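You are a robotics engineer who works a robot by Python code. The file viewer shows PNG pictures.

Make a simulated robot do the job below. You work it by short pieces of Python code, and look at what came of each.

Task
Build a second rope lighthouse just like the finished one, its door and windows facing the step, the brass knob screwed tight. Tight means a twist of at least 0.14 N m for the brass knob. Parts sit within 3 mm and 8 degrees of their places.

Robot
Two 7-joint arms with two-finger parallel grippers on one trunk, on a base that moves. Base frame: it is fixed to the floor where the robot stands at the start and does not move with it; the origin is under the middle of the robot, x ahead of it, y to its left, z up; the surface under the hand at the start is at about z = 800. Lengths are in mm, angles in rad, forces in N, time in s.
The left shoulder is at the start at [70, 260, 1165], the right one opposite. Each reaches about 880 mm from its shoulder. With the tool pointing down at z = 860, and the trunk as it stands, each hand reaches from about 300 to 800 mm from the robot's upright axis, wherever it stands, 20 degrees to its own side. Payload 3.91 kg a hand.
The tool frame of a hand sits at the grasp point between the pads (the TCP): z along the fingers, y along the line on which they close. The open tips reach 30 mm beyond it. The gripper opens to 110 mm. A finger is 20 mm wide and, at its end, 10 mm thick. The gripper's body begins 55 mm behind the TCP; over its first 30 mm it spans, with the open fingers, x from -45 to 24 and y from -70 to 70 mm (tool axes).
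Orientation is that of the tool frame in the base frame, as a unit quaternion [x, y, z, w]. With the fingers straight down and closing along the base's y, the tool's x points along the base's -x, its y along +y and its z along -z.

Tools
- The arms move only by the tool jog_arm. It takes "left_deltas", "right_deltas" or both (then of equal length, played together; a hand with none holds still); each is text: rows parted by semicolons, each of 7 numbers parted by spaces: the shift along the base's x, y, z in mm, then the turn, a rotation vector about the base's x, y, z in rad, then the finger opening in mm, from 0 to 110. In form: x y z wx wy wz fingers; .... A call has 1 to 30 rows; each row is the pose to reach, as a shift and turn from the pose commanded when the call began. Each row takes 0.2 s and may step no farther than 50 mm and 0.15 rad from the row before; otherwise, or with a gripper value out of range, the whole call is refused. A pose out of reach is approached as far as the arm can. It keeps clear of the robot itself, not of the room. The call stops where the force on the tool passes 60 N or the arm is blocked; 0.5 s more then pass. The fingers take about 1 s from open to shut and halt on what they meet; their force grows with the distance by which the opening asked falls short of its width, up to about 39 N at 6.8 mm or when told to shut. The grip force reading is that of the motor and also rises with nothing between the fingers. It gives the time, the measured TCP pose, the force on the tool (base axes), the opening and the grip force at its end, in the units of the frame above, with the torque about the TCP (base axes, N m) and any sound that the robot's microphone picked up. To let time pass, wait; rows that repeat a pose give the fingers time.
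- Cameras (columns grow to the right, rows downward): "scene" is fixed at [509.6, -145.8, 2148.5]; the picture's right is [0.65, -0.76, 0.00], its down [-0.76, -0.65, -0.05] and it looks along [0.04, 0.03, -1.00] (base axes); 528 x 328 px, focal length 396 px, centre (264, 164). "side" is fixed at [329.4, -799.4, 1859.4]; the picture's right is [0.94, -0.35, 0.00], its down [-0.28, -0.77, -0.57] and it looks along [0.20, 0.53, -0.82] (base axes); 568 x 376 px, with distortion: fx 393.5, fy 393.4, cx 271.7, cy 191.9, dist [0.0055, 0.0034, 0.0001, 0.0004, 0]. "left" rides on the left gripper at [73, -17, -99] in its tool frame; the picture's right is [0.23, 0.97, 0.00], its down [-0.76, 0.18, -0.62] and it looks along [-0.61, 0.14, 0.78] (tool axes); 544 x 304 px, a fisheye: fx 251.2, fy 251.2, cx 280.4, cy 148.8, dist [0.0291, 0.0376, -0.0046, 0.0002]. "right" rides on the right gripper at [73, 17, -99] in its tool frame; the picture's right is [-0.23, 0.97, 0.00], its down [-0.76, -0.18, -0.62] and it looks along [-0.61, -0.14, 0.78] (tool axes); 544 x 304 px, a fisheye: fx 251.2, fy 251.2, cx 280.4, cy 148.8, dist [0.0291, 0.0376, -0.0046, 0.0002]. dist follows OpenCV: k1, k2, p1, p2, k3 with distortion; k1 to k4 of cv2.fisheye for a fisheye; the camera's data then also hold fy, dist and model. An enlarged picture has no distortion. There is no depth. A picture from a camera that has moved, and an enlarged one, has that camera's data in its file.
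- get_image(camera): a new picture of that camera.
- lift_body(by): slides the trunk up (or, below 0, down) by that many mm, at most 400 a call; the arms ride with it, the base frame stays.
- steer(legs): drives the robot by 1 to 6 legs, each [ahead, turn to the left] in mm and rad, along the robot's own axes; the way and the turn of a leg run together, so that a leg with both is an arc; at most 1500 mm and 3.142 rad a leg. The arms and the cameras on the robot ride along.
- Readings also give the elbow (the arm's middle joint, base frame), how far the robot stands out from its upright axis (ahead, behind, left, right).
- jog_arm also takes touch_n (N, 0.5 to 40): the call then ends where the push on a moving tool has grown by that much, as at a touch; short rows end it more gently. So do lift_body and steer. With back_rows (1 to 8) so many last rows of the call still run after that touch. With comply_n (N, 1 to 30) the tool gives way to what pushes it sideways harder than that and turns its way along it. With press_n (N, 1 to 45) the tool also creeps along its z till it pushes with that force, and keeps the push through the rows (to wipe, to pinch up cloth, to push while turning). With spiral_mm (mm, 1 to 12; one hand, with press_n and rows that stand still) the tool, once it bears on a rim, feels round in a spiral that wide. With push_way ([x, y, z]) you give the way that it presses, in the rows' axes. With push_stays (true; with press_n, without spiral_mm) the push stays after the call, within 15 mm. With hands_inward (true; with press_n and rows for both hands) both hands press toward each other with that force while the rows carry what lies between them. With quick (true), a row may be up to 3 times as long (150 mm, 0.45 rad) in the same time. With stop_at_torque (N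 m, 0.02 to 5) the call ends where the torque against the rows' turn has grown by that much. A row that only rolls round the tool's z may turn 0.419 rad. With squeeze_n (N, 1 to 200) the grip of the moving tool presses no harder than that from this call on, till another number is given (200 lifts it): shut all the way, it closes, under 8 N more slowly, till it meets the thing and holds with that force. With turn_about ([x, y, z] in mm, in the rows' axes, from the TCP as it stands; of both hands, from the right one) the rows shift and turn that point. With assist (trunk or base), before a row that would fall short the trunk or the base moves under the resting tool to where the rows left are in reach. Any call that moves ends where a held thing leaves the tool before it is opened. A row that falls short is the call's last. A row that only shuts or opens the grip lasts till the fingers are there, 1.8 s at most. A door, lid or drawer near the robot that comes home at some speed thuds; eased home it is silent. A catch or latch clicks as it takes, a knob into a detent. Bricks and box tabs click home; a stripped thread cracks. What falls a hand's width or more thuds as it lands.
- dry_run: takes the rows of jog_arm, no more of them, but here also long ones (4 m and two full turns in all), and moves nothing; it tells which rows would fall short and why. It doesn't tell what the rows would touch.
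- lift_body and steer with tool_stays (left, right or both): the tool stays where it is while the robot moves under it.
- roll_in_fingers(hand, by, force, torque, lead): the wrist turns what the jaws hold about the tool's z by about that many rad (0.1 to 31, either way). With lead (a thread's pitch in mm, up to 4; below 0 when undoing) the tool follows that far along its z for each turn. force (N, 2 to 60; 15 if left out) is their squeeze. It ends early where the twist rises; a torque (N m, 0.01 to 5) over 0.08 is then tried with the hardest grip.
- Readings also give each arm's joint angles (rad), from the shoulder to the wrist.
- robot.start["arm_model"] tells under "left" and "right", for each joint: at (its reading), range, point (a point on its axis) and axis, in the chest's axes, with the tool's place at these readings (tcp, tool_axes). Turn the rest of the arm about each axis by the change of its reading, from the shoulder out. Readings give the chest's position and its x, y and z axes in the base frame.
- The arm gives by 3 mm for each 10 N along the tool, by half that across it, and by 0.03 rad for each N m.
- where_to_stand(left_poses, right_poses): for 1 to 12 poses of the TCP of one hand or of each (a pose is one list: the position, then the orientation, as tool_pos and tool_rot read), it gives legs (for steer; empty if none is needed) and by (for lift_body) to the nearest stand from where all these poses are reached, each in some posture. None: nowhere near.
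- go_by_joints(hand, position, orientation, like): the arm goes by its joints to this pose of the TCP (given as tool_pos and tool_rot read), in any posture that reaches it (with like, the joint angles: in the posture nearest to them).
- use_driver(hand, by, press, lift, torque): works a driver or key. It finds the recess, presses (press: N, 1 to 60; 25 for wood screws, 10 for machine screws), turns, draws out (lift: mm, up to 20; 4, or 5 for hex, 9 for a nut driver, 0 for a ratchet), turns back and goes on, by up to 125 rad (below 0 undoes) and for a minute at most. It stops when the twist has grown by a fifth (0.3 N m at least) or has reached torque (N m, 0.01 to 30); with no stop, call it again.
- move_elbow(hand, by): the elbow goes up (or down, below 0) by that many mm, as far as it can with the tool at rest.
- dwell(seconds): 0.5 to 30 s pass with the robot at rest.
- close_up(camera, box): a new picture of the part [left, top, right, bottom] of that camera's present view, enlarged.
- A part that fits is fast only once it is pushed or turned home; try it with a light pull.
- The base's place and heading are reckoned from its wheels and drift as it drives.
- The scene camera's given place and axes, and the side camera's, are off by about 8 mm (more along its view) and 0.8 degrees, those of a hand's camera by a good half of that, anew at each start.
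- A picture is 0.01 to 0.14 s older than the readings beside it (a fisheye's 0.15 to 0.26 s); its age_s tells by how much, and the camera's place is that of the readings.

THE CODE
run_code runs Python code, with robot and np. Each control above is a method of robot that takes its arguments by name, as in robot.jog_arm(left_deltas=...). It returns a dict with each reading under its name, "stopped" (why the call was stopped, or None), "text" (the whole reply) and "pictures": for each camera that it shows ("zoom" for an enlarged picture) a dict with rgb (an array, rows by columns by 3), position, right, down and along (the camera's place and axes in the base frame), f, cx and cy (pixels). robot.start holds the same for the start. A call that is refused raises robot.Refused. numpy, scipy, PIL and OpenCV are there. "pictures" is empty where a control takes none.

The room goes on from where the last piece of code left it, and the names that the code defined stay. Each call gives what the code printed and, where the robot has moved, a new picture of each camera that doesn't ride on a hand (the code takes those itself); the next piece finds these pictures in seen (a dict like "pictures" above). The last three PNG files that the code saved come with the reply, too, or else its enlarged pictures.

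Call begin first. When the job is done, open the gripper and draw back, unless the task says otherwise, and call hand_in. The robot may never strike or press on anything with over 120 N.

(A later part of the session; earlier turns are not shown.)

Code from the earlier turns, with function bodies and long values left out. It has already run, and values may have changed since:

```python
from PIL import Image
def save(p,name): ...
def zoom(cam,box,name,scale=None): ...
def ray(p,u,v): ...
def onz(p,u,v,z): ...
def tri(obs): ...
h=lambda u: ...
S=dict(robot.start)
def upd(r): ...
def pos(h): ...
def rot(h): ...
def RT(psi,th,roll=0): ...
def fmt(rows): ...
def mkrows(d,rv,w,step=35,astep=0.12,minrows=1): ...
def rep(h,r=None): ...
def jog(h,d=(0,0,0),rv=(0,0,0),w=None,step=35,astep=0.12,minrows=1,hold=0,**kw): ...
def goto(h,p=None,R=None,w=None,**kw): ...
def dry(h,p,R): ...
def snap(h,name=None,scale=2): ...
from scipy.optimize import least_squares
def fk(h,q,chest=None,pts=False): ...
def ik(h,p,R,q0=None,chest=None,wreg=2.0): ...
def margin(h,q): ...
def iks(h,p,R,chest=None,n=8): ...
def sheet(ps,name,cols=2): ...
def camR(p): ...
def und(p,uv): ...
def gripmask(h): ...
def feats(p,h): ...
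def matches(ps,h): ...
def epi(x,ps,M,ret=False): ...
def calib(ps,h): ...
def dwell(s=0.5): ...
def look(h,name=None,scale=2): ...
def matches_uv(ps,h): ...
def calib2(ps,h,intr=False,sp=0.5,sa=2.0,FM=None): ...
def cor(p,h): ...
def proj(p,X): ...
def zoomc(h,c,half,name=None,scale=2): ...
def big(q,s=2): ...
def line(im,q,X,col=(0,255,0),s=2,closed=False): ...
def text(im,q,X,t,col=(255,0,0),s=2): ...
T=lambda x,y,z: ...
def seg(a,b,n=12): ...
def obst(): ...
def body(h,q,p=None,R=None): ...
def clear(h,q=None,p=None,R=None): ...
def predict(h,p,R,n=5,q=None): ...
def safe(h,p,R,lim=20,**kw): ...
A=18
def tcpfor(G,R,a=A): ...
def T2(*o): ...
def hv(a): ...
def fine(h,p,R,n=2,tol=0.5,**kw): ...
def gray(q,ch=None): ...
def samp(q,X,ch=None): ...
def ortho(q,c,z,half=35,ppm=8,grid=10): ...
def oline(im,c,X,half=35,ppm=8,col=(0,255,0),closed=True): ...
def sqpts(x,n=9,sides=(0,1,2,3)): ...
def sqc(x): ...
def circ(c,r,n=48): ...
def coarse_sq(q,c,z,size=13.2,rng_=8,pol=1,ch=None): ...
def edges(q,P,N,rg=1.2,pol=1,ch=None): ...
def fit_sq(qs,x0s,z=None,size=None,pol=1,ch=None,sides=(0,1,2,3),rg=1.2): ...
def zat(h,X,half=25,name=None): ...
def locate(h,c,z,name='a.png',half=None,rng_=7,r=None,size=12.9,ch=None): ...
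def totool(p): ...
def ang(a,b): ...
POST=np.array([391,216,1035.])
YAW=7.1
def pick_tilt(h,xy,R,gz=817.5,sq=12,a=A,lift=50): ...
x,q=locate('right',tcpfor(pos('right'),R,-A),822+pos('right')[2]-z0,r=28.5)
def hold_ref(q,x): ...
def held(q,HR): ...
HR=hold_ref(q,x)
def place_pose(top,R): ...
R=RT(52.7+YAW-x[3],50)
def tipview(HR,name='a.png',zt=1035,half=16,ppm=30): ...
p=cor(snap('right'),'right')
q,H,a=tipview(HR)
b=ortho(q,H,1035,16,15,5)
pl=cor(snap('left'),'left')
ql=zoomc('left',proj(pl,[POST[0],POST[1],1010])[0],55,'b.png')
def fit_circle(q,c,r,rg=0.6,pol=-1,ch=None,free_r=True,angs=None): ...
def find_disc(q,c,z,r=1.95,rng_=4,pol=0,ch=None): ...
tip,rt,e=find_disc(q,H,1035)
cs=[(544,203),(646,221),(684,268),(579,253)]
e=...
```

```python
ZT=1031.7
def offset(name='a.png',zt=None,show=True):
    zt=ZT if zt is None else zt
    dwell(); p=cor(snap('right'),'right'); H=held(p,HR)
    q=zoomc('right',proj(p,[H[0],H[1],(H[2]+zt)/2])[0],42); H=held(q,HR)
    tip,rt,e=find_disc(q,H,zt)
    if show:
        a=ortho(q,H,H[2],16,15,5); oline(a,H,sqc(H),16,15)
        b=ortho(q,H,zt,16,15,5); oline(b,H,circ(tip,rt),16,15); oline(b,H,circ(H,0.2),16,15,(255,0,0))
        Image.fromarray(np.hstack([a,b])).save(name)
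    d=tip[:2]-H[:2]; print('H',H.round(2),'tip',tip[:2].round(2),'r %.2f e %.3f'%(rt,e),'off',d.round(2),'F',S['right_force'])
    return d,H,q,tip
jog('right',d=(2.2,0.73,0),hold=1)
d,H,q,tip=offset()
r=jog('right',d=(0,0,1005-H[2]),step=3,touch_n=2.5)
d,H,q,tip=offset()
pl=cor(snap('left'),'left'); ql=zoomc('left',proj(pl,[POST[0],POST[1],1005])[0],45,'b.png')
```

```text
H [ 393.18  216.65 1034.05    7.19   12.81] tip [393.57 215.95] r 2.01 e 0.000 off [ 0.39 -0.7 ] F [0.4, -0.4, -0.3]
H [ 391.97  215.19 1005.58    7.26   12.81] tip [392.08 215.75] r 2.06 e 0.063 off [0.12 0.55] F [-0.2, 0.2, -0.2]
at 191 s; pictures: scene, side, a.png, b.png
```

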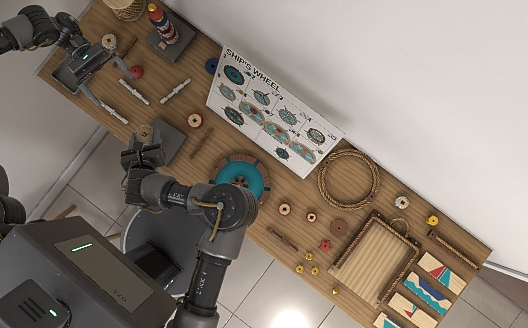

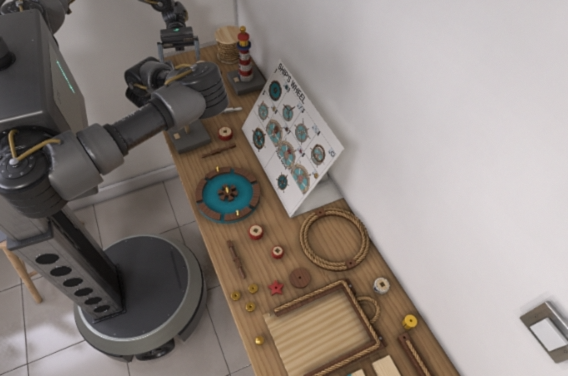

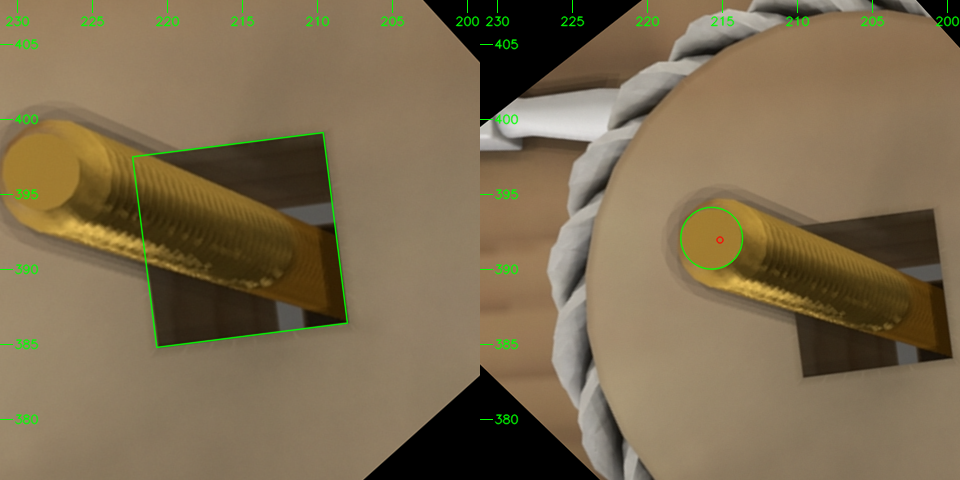

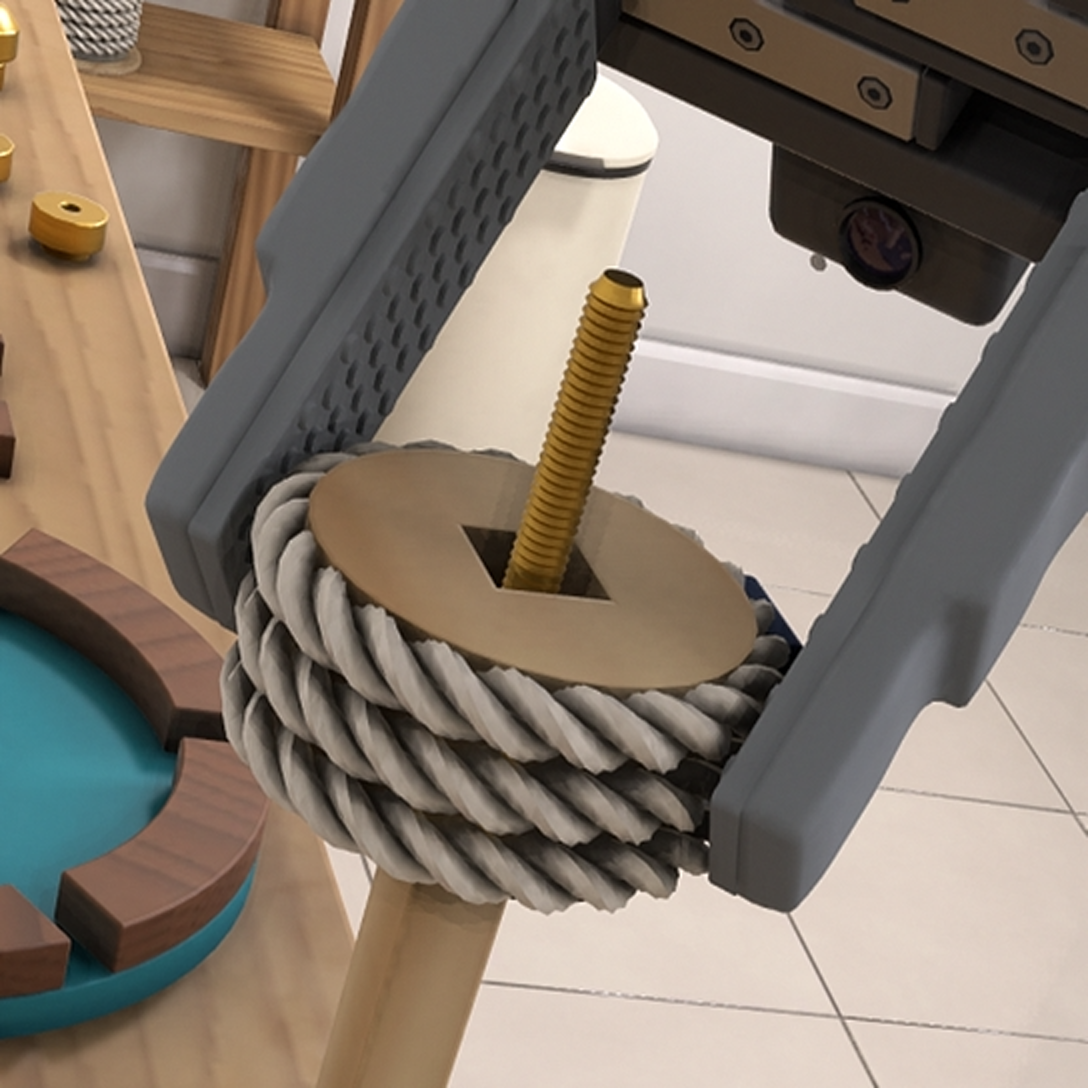

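```python
def rel2(q,H,tip,ql,hole_uv,tip_uv,z=None):
    z=H[2]+2.5 if z is None else z
    C=np.array([onz(ql,h(u),h(v),z) for u,v in hole_uv]); q2=dict(ql); q2['position']=ql['position']+H[:3]-C.mean(0)
    o1,d1=ray(q,*proj(q,tip)[0]); X,e=tri([(q,*proj(q,tip)[0]),(q2,h(tip_uv[0]),h(tip_uv[1]))])
    print('diag',np.linalg.norm(C[0]-C[1]).round(2),'rel',(X-H[:3]).round(2),e,'ZT',X[2]); return X-H[:3]
rel=rel2(q,H,tip,ql,[(461,524),(612,601)],(624,278))
```

```text
diag 17.8 rel [-0.17  0.11 27.12] [0.1, 0.1] ZT 1032.7
at 191 s; pictures: none, as the robot has not moved
```

```python
ZT=1032.2
r=jog('right',d=(0,0,-14),step=1,touch_n=2.5); dwell(); rep('right')
p=cor(snap('right'),'right'); H=held(p,HR); print(H)
pl=cor(snap('left'),'left'); ql=zoomc('left',proj(pl,[POST[0],POST[1],995])[0],55,'b.png')
```

```text
STOPPED: stopped in row 8 (right hand): the force on the tool changed by as much as was asked; the commanded pose now lies on the row's line, as far along as the tool got
right pos [ 381.8  205.  1006.1] F [0.8, -0.1, 0.2] T [-0.01, -0.02, -0.04] w 57.2 g 10.5 q [1.573, -0.298, -1.918, 1.904, -0.866, -0.922, -0.504] elb [424.6, -121.2, 1278.0] stop: None
[394.19276736 217.48734605 998.81911659   7.22121356  12.81      ]
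at 193 s; pictures: scene, side, b.png
```

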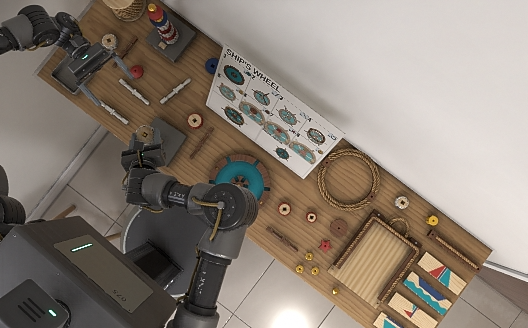

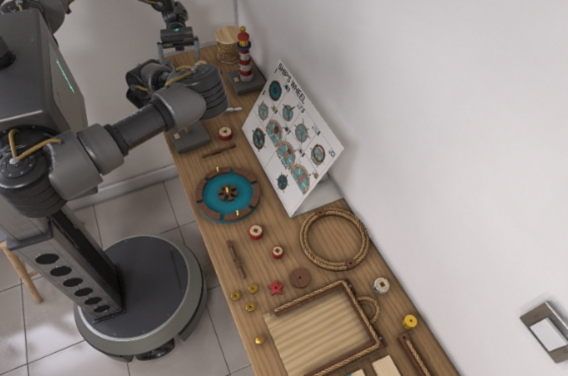

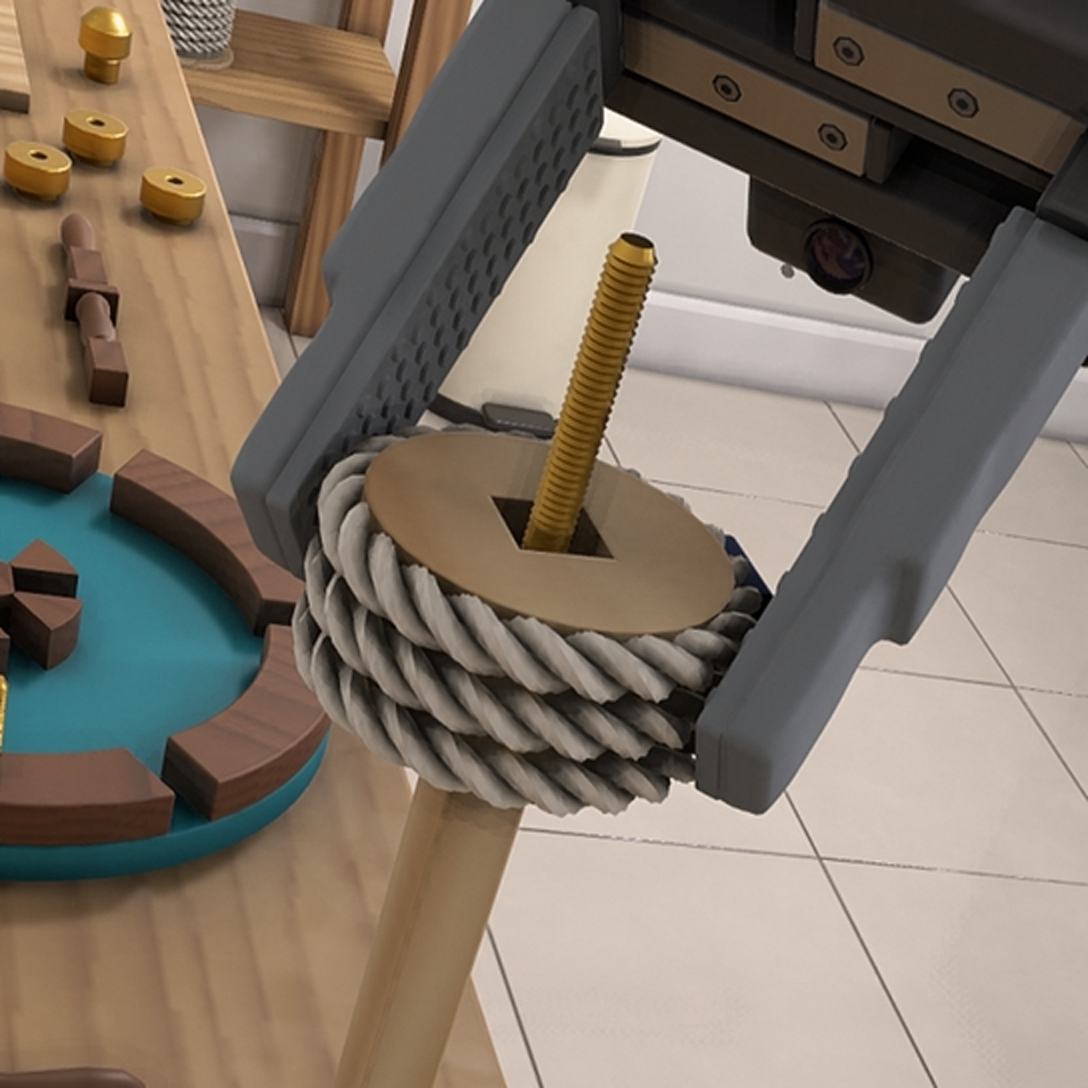

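```python
d,H,q,tip=offset()
rel=rel2(q,H,tip,ql,[(491,496),(615,559)],(636,241))
print(fit_sq([q],[H],z=H[2],rg=0.6))
```

```text
H [394.18 217.39 998.82   7.22  12.81] tip [394.18 216.77] r 2.11 e 0.042 off [-0.   -0.62] F [1.0, 0.1, 0.1]
diag 17.81 rel [ 0.12 -0.49 33.18] [0.1, 0.1] ZT 1032.0
(array([394.19, 217.31, 998.82,   7.16,  12.8 ]), 0.02)
at 194 s; pictures: scene, side, a.png
```

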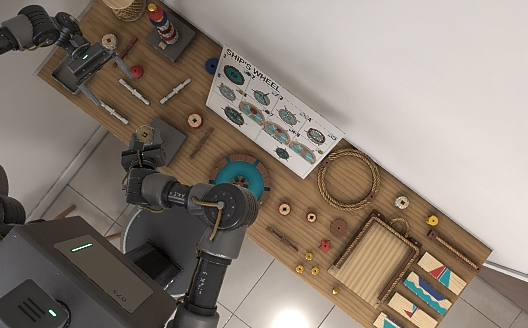

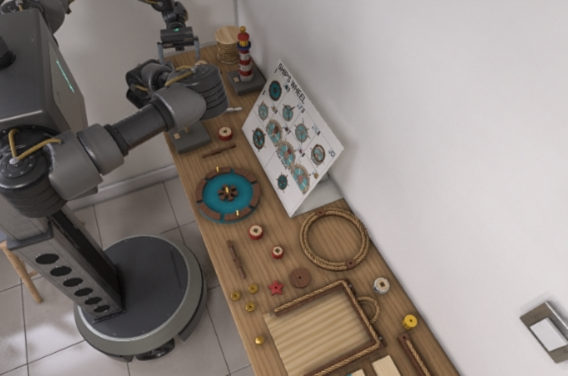

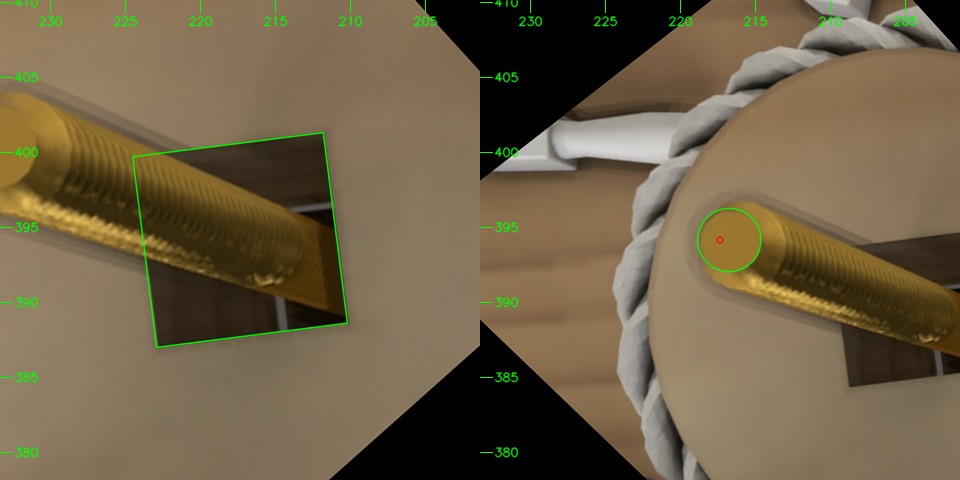

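```python
print(q['position']-H[:3])
im=ortho(q,H,H[2]-22,10,40,2); 
for dz,col in ((22,(0,255,0)),):
    oline(im,H,sqc(H),10,40,col)
im2=ortho(q,H,H[2]-25,10,40,2); oline(im2,H,sqc(H),10,40)
Image.fromarray(np.clip(np.hstack([im,im2]).astype(float)*1.8,0,255).astype(np.uint8)).save('a.png')
```

```text
[-16.87165196 -45.95072251 121.99461763]
at 194 s; pictures: a.png
```

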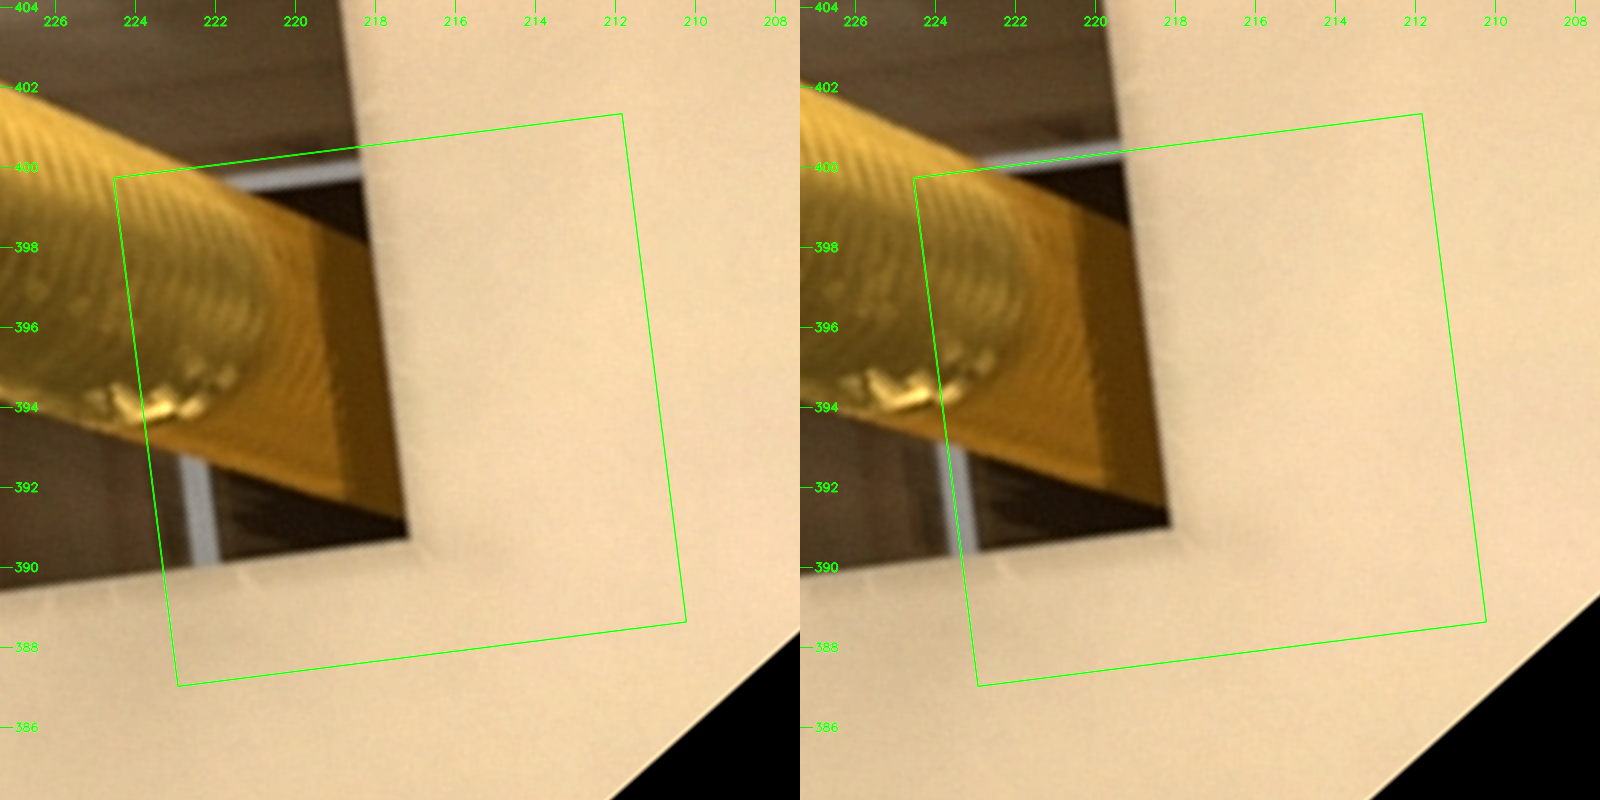

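```python
jog('right',d=(0.05,-0.5,0),hold=1)
d,H,q,tip=offset(show=False)
r=jog('right',d=(0,0,-12),step=1,touch_n=4); dwell(); rep('right')
p=cor(snap('right'),'right'); H=held(p,HR); print(H)
pl=cor(snap('left'),'left'); ql=zoomc('left',proj(pl,[POST[0],POST[1],995])[0],55,'b.png')
```

```text
H [392.34 215.39 998.72   7.19  12.81] tip [392.34 215.89] r 2.12 e 0.054 off [0.01 0.5 ] F [-0.8, 0.3, -1.5]
right pos [381.6 202.5 993.5] F [0.0, 0.4, -0.4] T [0.01, -0.03, 0.02] w 57.2 g 10.4 q [1.531, -0.284, -1.916, 1.897, -0.852, -0.944, -0.552] elb [426.3, -123.0, 1261.3] stop: None
[392.92275601 215.27870561 986.70771579   7.25716939  12.81      ]
at 198 s; pictures: scene, side, b.png
```

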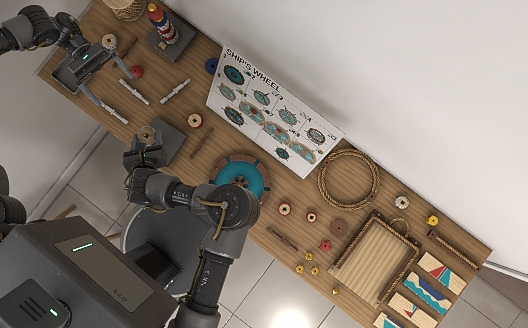

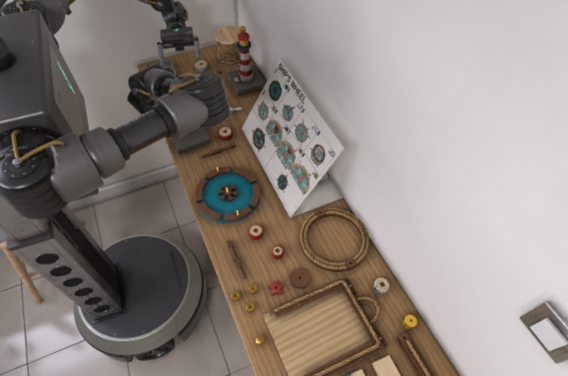

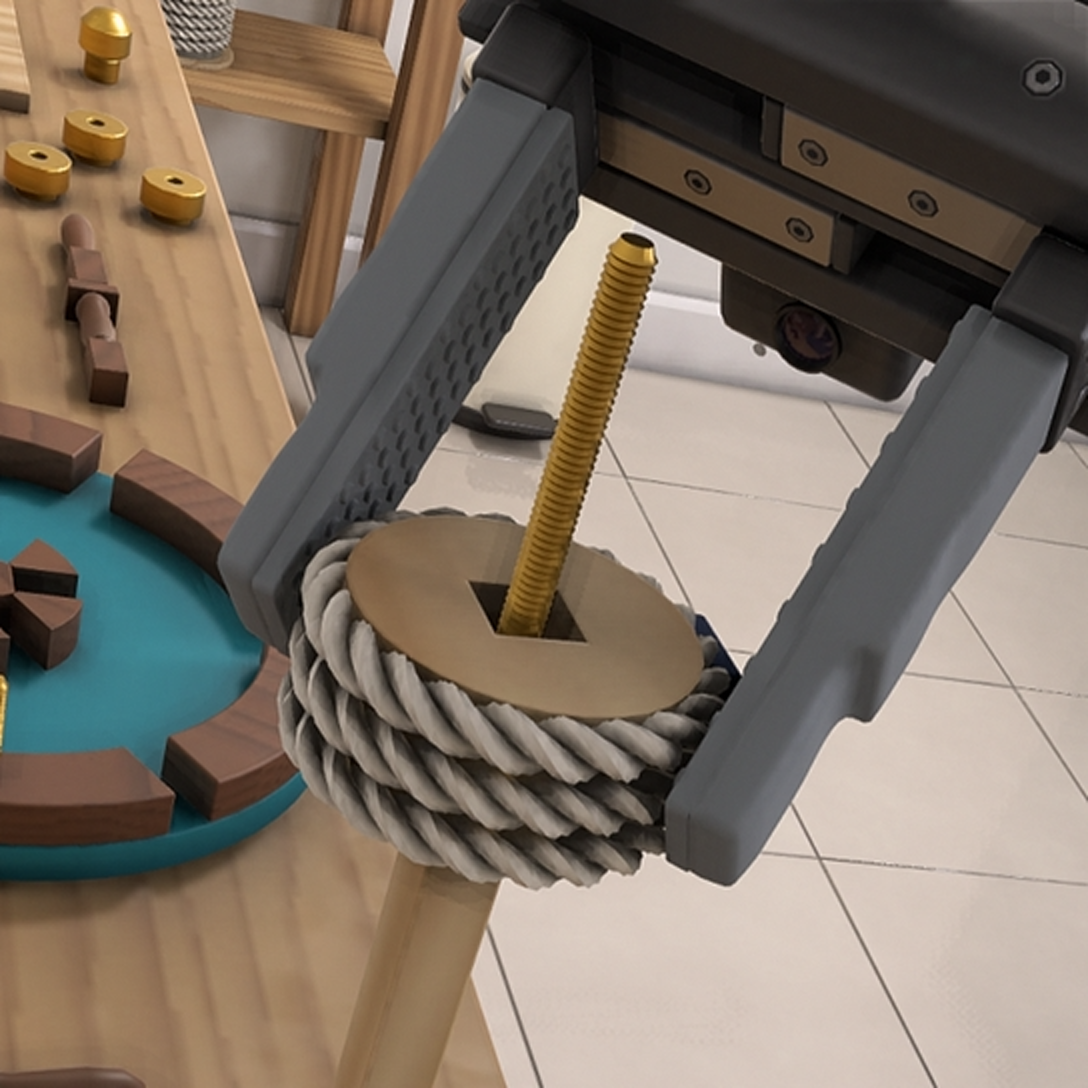

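```python
def Hnow():
    p=cor(snap('right'),'right'); return held(p,HR)
for dz in (-40,-45):
    r=jog('right',d=(0,0,dz),step=3,touch_n=5); dwell(); rep('right'); print(Hnow().round(1),clear('right'))
    if r['stopped']: break
pl=cor(snap('left','b.png'),'left'); p=snap('right','a.png')
```

```text
right pos [381.  204.1 952.7] F [-0.2, -0.2, -0.8] T [0.0, -0.03, -0.01] w 57.2 g 10.7 q [1.401, -0.244, -1.962, 1.836, -0.691, -0.997, -0.78] elb [423.2, -141.0, 1211.2] stop: None
[393.6 215.1 946.1   7.2  12.8] [(32, 'grip', 'post'), (42, 'neck', 'post'), (43, 'cam', 'post')]
right pos [381.2 203.  907. ] F [1.1, 0.8, -0.3] T [-0.06, -0.02, -0.05] w 57.2 g 11.5 q [1.267, -0.202, -2.035, 1.758, -0.433, -1.021, -1.07] elb [413.7, -157.8, 1165.3] stop: None
[391.5 214.1 901.    7.2  12.8] [(23, 'cam', 'post'), (33, 'grip', 'post'), (43, 'neck', 'post')]
at 206 s; pictures: scene, side, b.png, a.png
```

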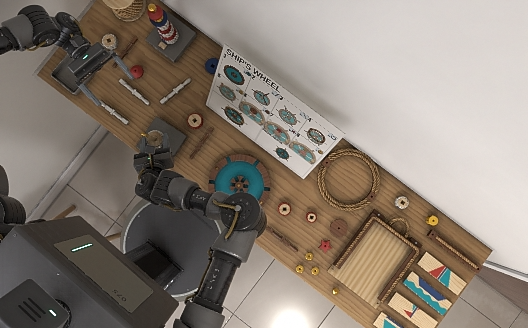

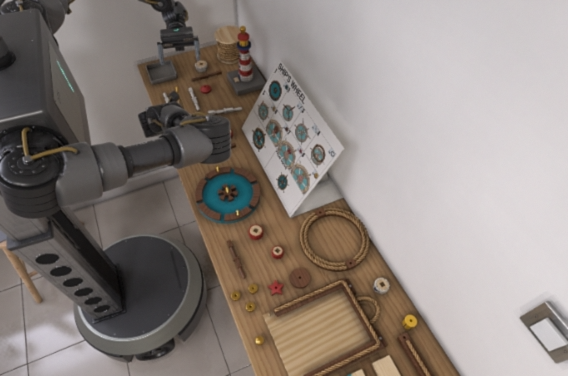

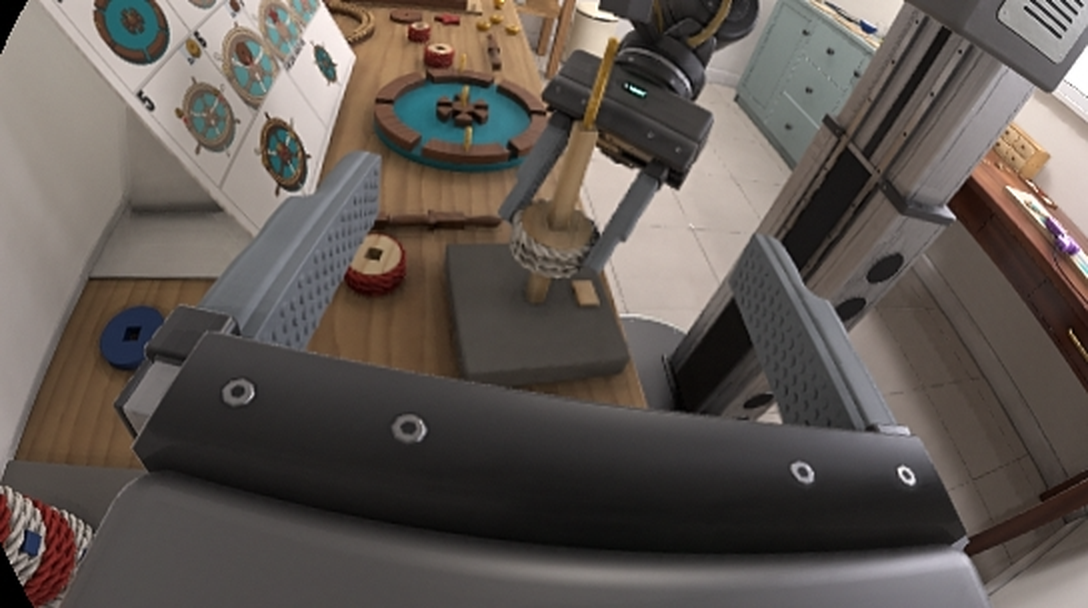

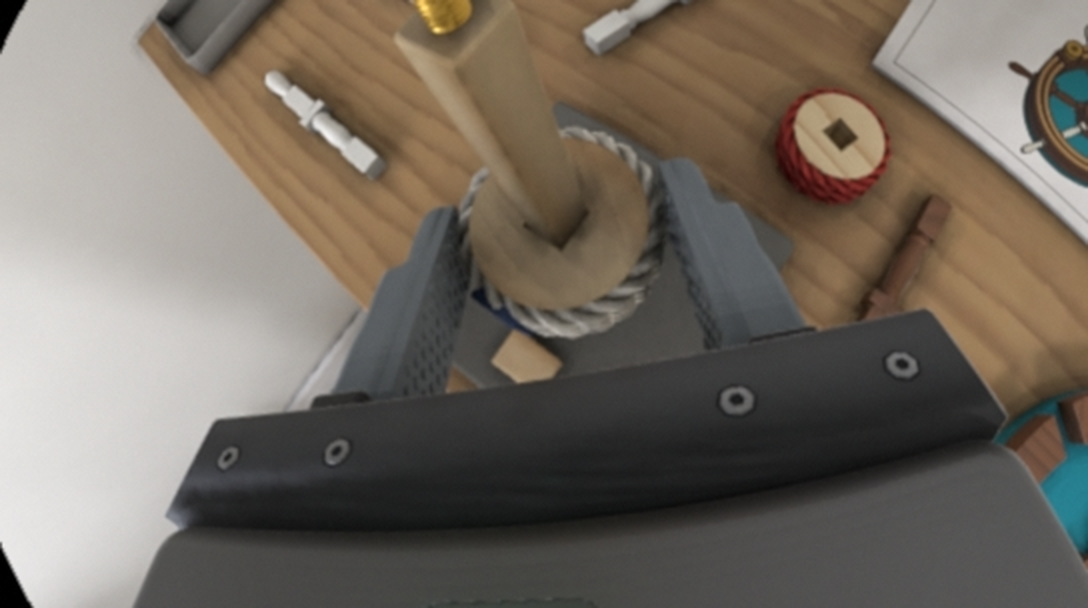

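```python
r=jog('right',d=(0,0,-41),step=3,touch_n=5); dwell(); rep('right'); print(Hnow().round(1))
if not r['stopped']:
    r=jog('right',d=(0,0,-14),step=1,touch_n=4); dwell(); rep('right'); print(Hnow().round(1))
pl=cor(snap('left'),'left'); ql=zoomc('left',proj(pl,[POST[0],POST[1],845])[0],45,'b.png'); p=snap('right','a.png')
```

```text
right pos [381.1 203.6 867.3] F [-0.7, 0.0, -1.2] T [-0.03, 0.0, -0.01] w 57.2 g 11.1 q [1.173, -0.185, -2.096, 1.672, -0.232, -0.998, -1.272] elb [400.7, -163.2, 1130.2] stop: None
[392.4 215.  861.2   7.2  12.8]
STOPPED: stopped in row 14 (right hand): the force on the tool changed by as much as was asked; the commanded pose now lies on the row's line, as far along as the tool got
right pos [381.9 202.9 855.5] F [0.5, 0.6, 0.3] T [0.07, 0.02, -0.02] w 57.2 g 10.9 q [1.166, -0.192, -2.136, 1.648, -0.178, -0.984, -1.29] elb [402.6, -163.0, 1124.6] stop: None
[392.2 215.5 848.8   7.3  12.8]
at 214 s; pictures: scene, side, b.png, a.png
```

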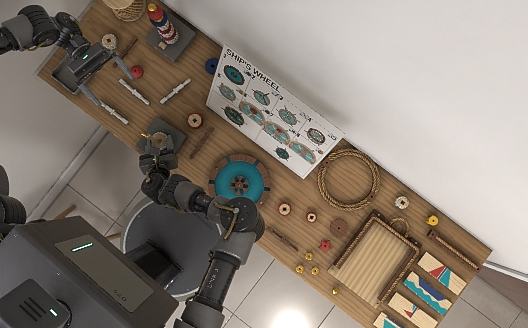

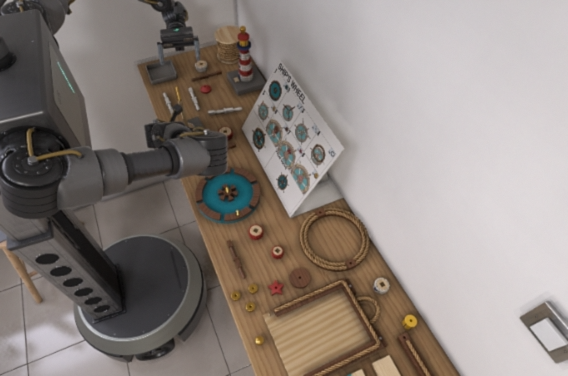

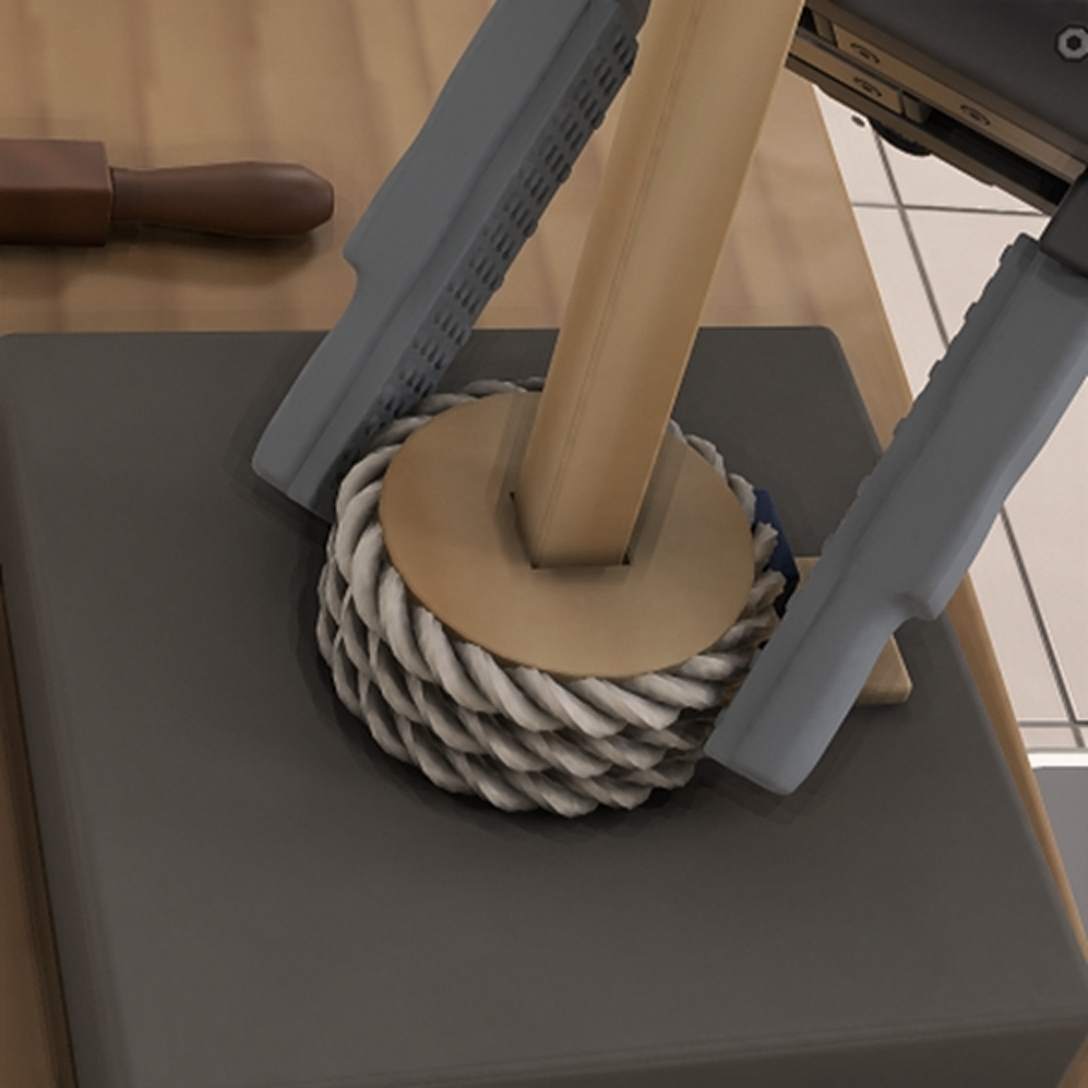

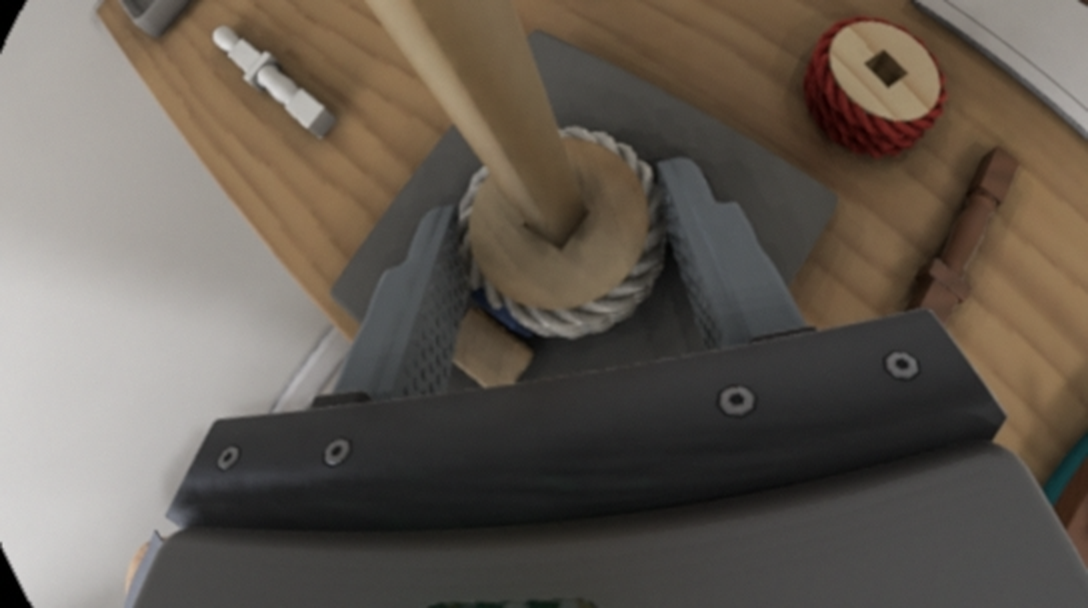

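```python
def heading(h='right'):
    y=rot(h).apply([0,1,0]); return np.degrees(np.arctan2(y[0],-y[1]))
def release_back(w):
    jog('right',w=w); dwell(); rep('right')
    jog('right',d=(0,0,10),step=5,touch_n=4)
    jog('right',d=-65*hv(heading())+[0,0,15],step=15)
release_back(76)
R=RT(58,50)
safe('right',tcpfor([420,110,930],R),R)
safe('right',tcpfor([516,177,875],R),R,w=72)
x,q=locate('right',(516,177),822,r=26.5)
```

```text
right pos [382.  203.1 855.3] F [-0.1, -0.2, 0.0] T [-0.02, 0.04, 0.02] w 76.3 g 0.1 q [1.164, -0.194, -2.136, 1.646, -0.178, -0.984, -1.29] elb [402.6, -163.0, 1124.6] stop: None
   right [411.6  99.7 942.5] q [1.41, 0.115, -2.093, 2.037, -0.234, -0.895, -1.286] clear [(107, 'grip', 'post'), (132, 'cam', 'post')]
   right [510.  164.9 886.2] q [1.328, -0.037, -2.094, 1.504, -0.168, -0.539, -1.384] clear [(52, 'grip', 'post'), (91, 'grip', 'board')]
located [519.21 176.84 822.   -11.06  12.84] 0.05
at 221 s; pictures: scene, side, a.png
```

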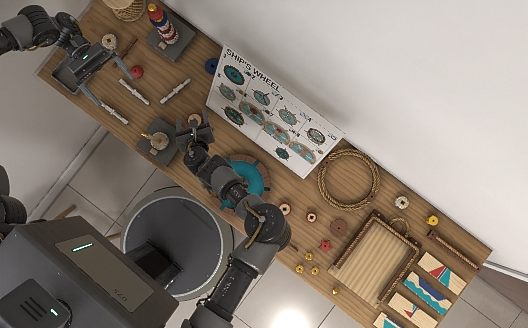

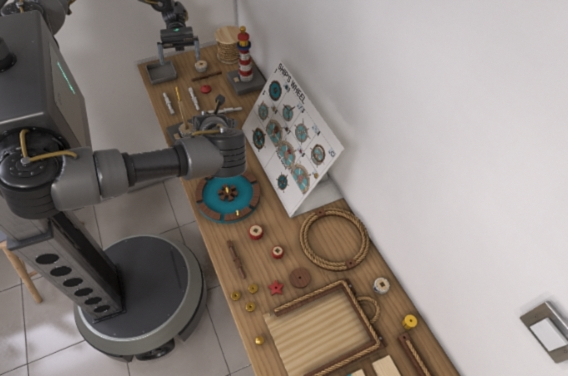

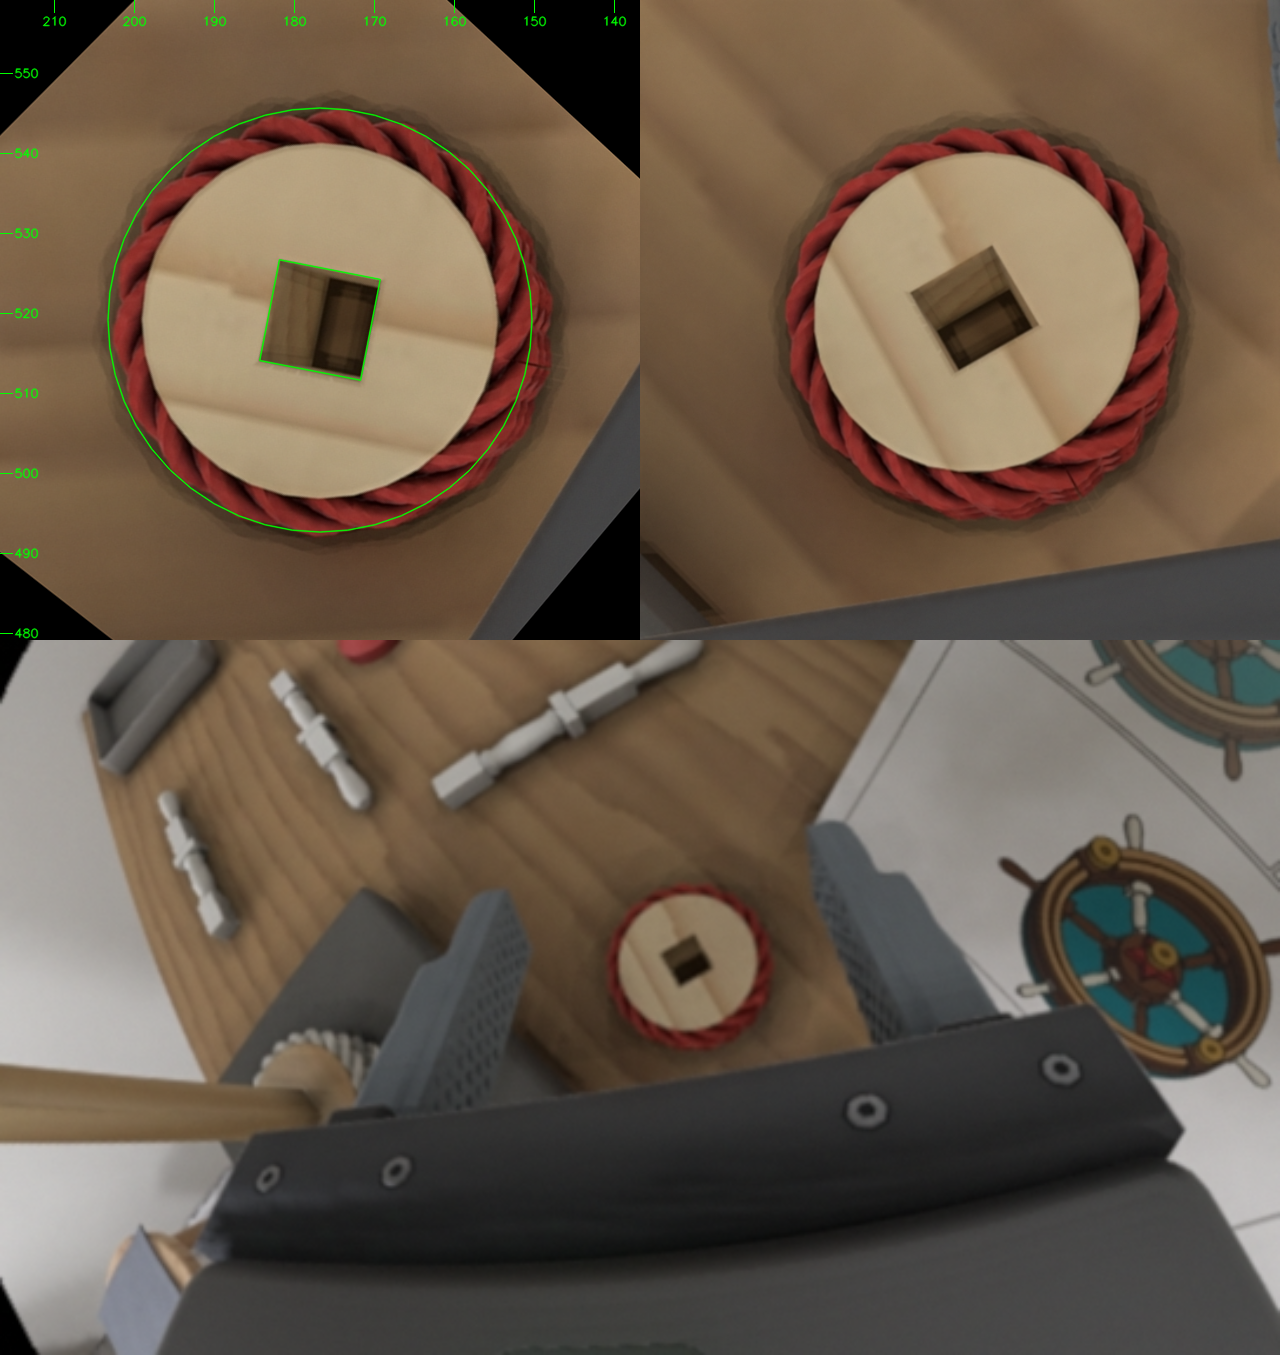

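```python
def grab(x,R,r,gz=817.5,top=822,lift=50,sq=12):
    global HR
    xy=np.array(x[:2])-1.0*R.apply([0,1,0])[:2]
    z0=pick_tilt('right',xy,R,gz=gz,lift=lift,sq=sq)
    zt=top+pos('right')[2]-z0
    x,q=locate('right',tcpfor(pos('right'),R,-A),zt,r=r,rng_=5); rep('right')
    # depth from the known hole size
    o=q['position']; X=o+(x[:3]-o)*12.81/x[4]; print('size-based dz',(X-x[:3]).round(2))
    X=(X+x[:3])/2; x=np.r_[X,x[3],(x[4]+12.81)/2]
    HR=hold_ref(q,x); print(HR['t'].round(2)); return x
x=grab(x,R,26.5)
```

```text
right pos [510.9 164.8 828.6] F [-0.4, -0.3, -0.1] T [-0.02, 0.0, 0.02] w 72.5 g 0.1 q [1.218, -0.077, -2.173, 1.342, -0.047, -0.48, -1.459] elb [413.2, -206.9, 1136.4] stop: None
right pos [511.3 164.7 828.5] F [0.2, -0.5, 0.7] T [0.02, -0.02, 0.01] w 53.0 g 9.5 q [1.218, -0.077, -2.171, 1.34, -0.049, -0.478, -1.459] elb [413.2, -206.9, 1136.4] stop: None
located [518.97 173.63 874.3  -11.86  12.55] 0.01
right pos [509.9 166.2 880.7] F [0.4, 0.5, -0.4] T [-0.01, 0.0, 0.02] w 53.0 g 10.4 q [1.311, -0.045, -2.101, 1.482, -0.154, -0.538, -1.395] elb [428.8, -217.3, 1173.8] stop: None
size-based dz [ 0.21  0.93 -2.47]
[ 1.61  3.6  13.76]
at 230 s; pictures: scene, side, a.png
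```

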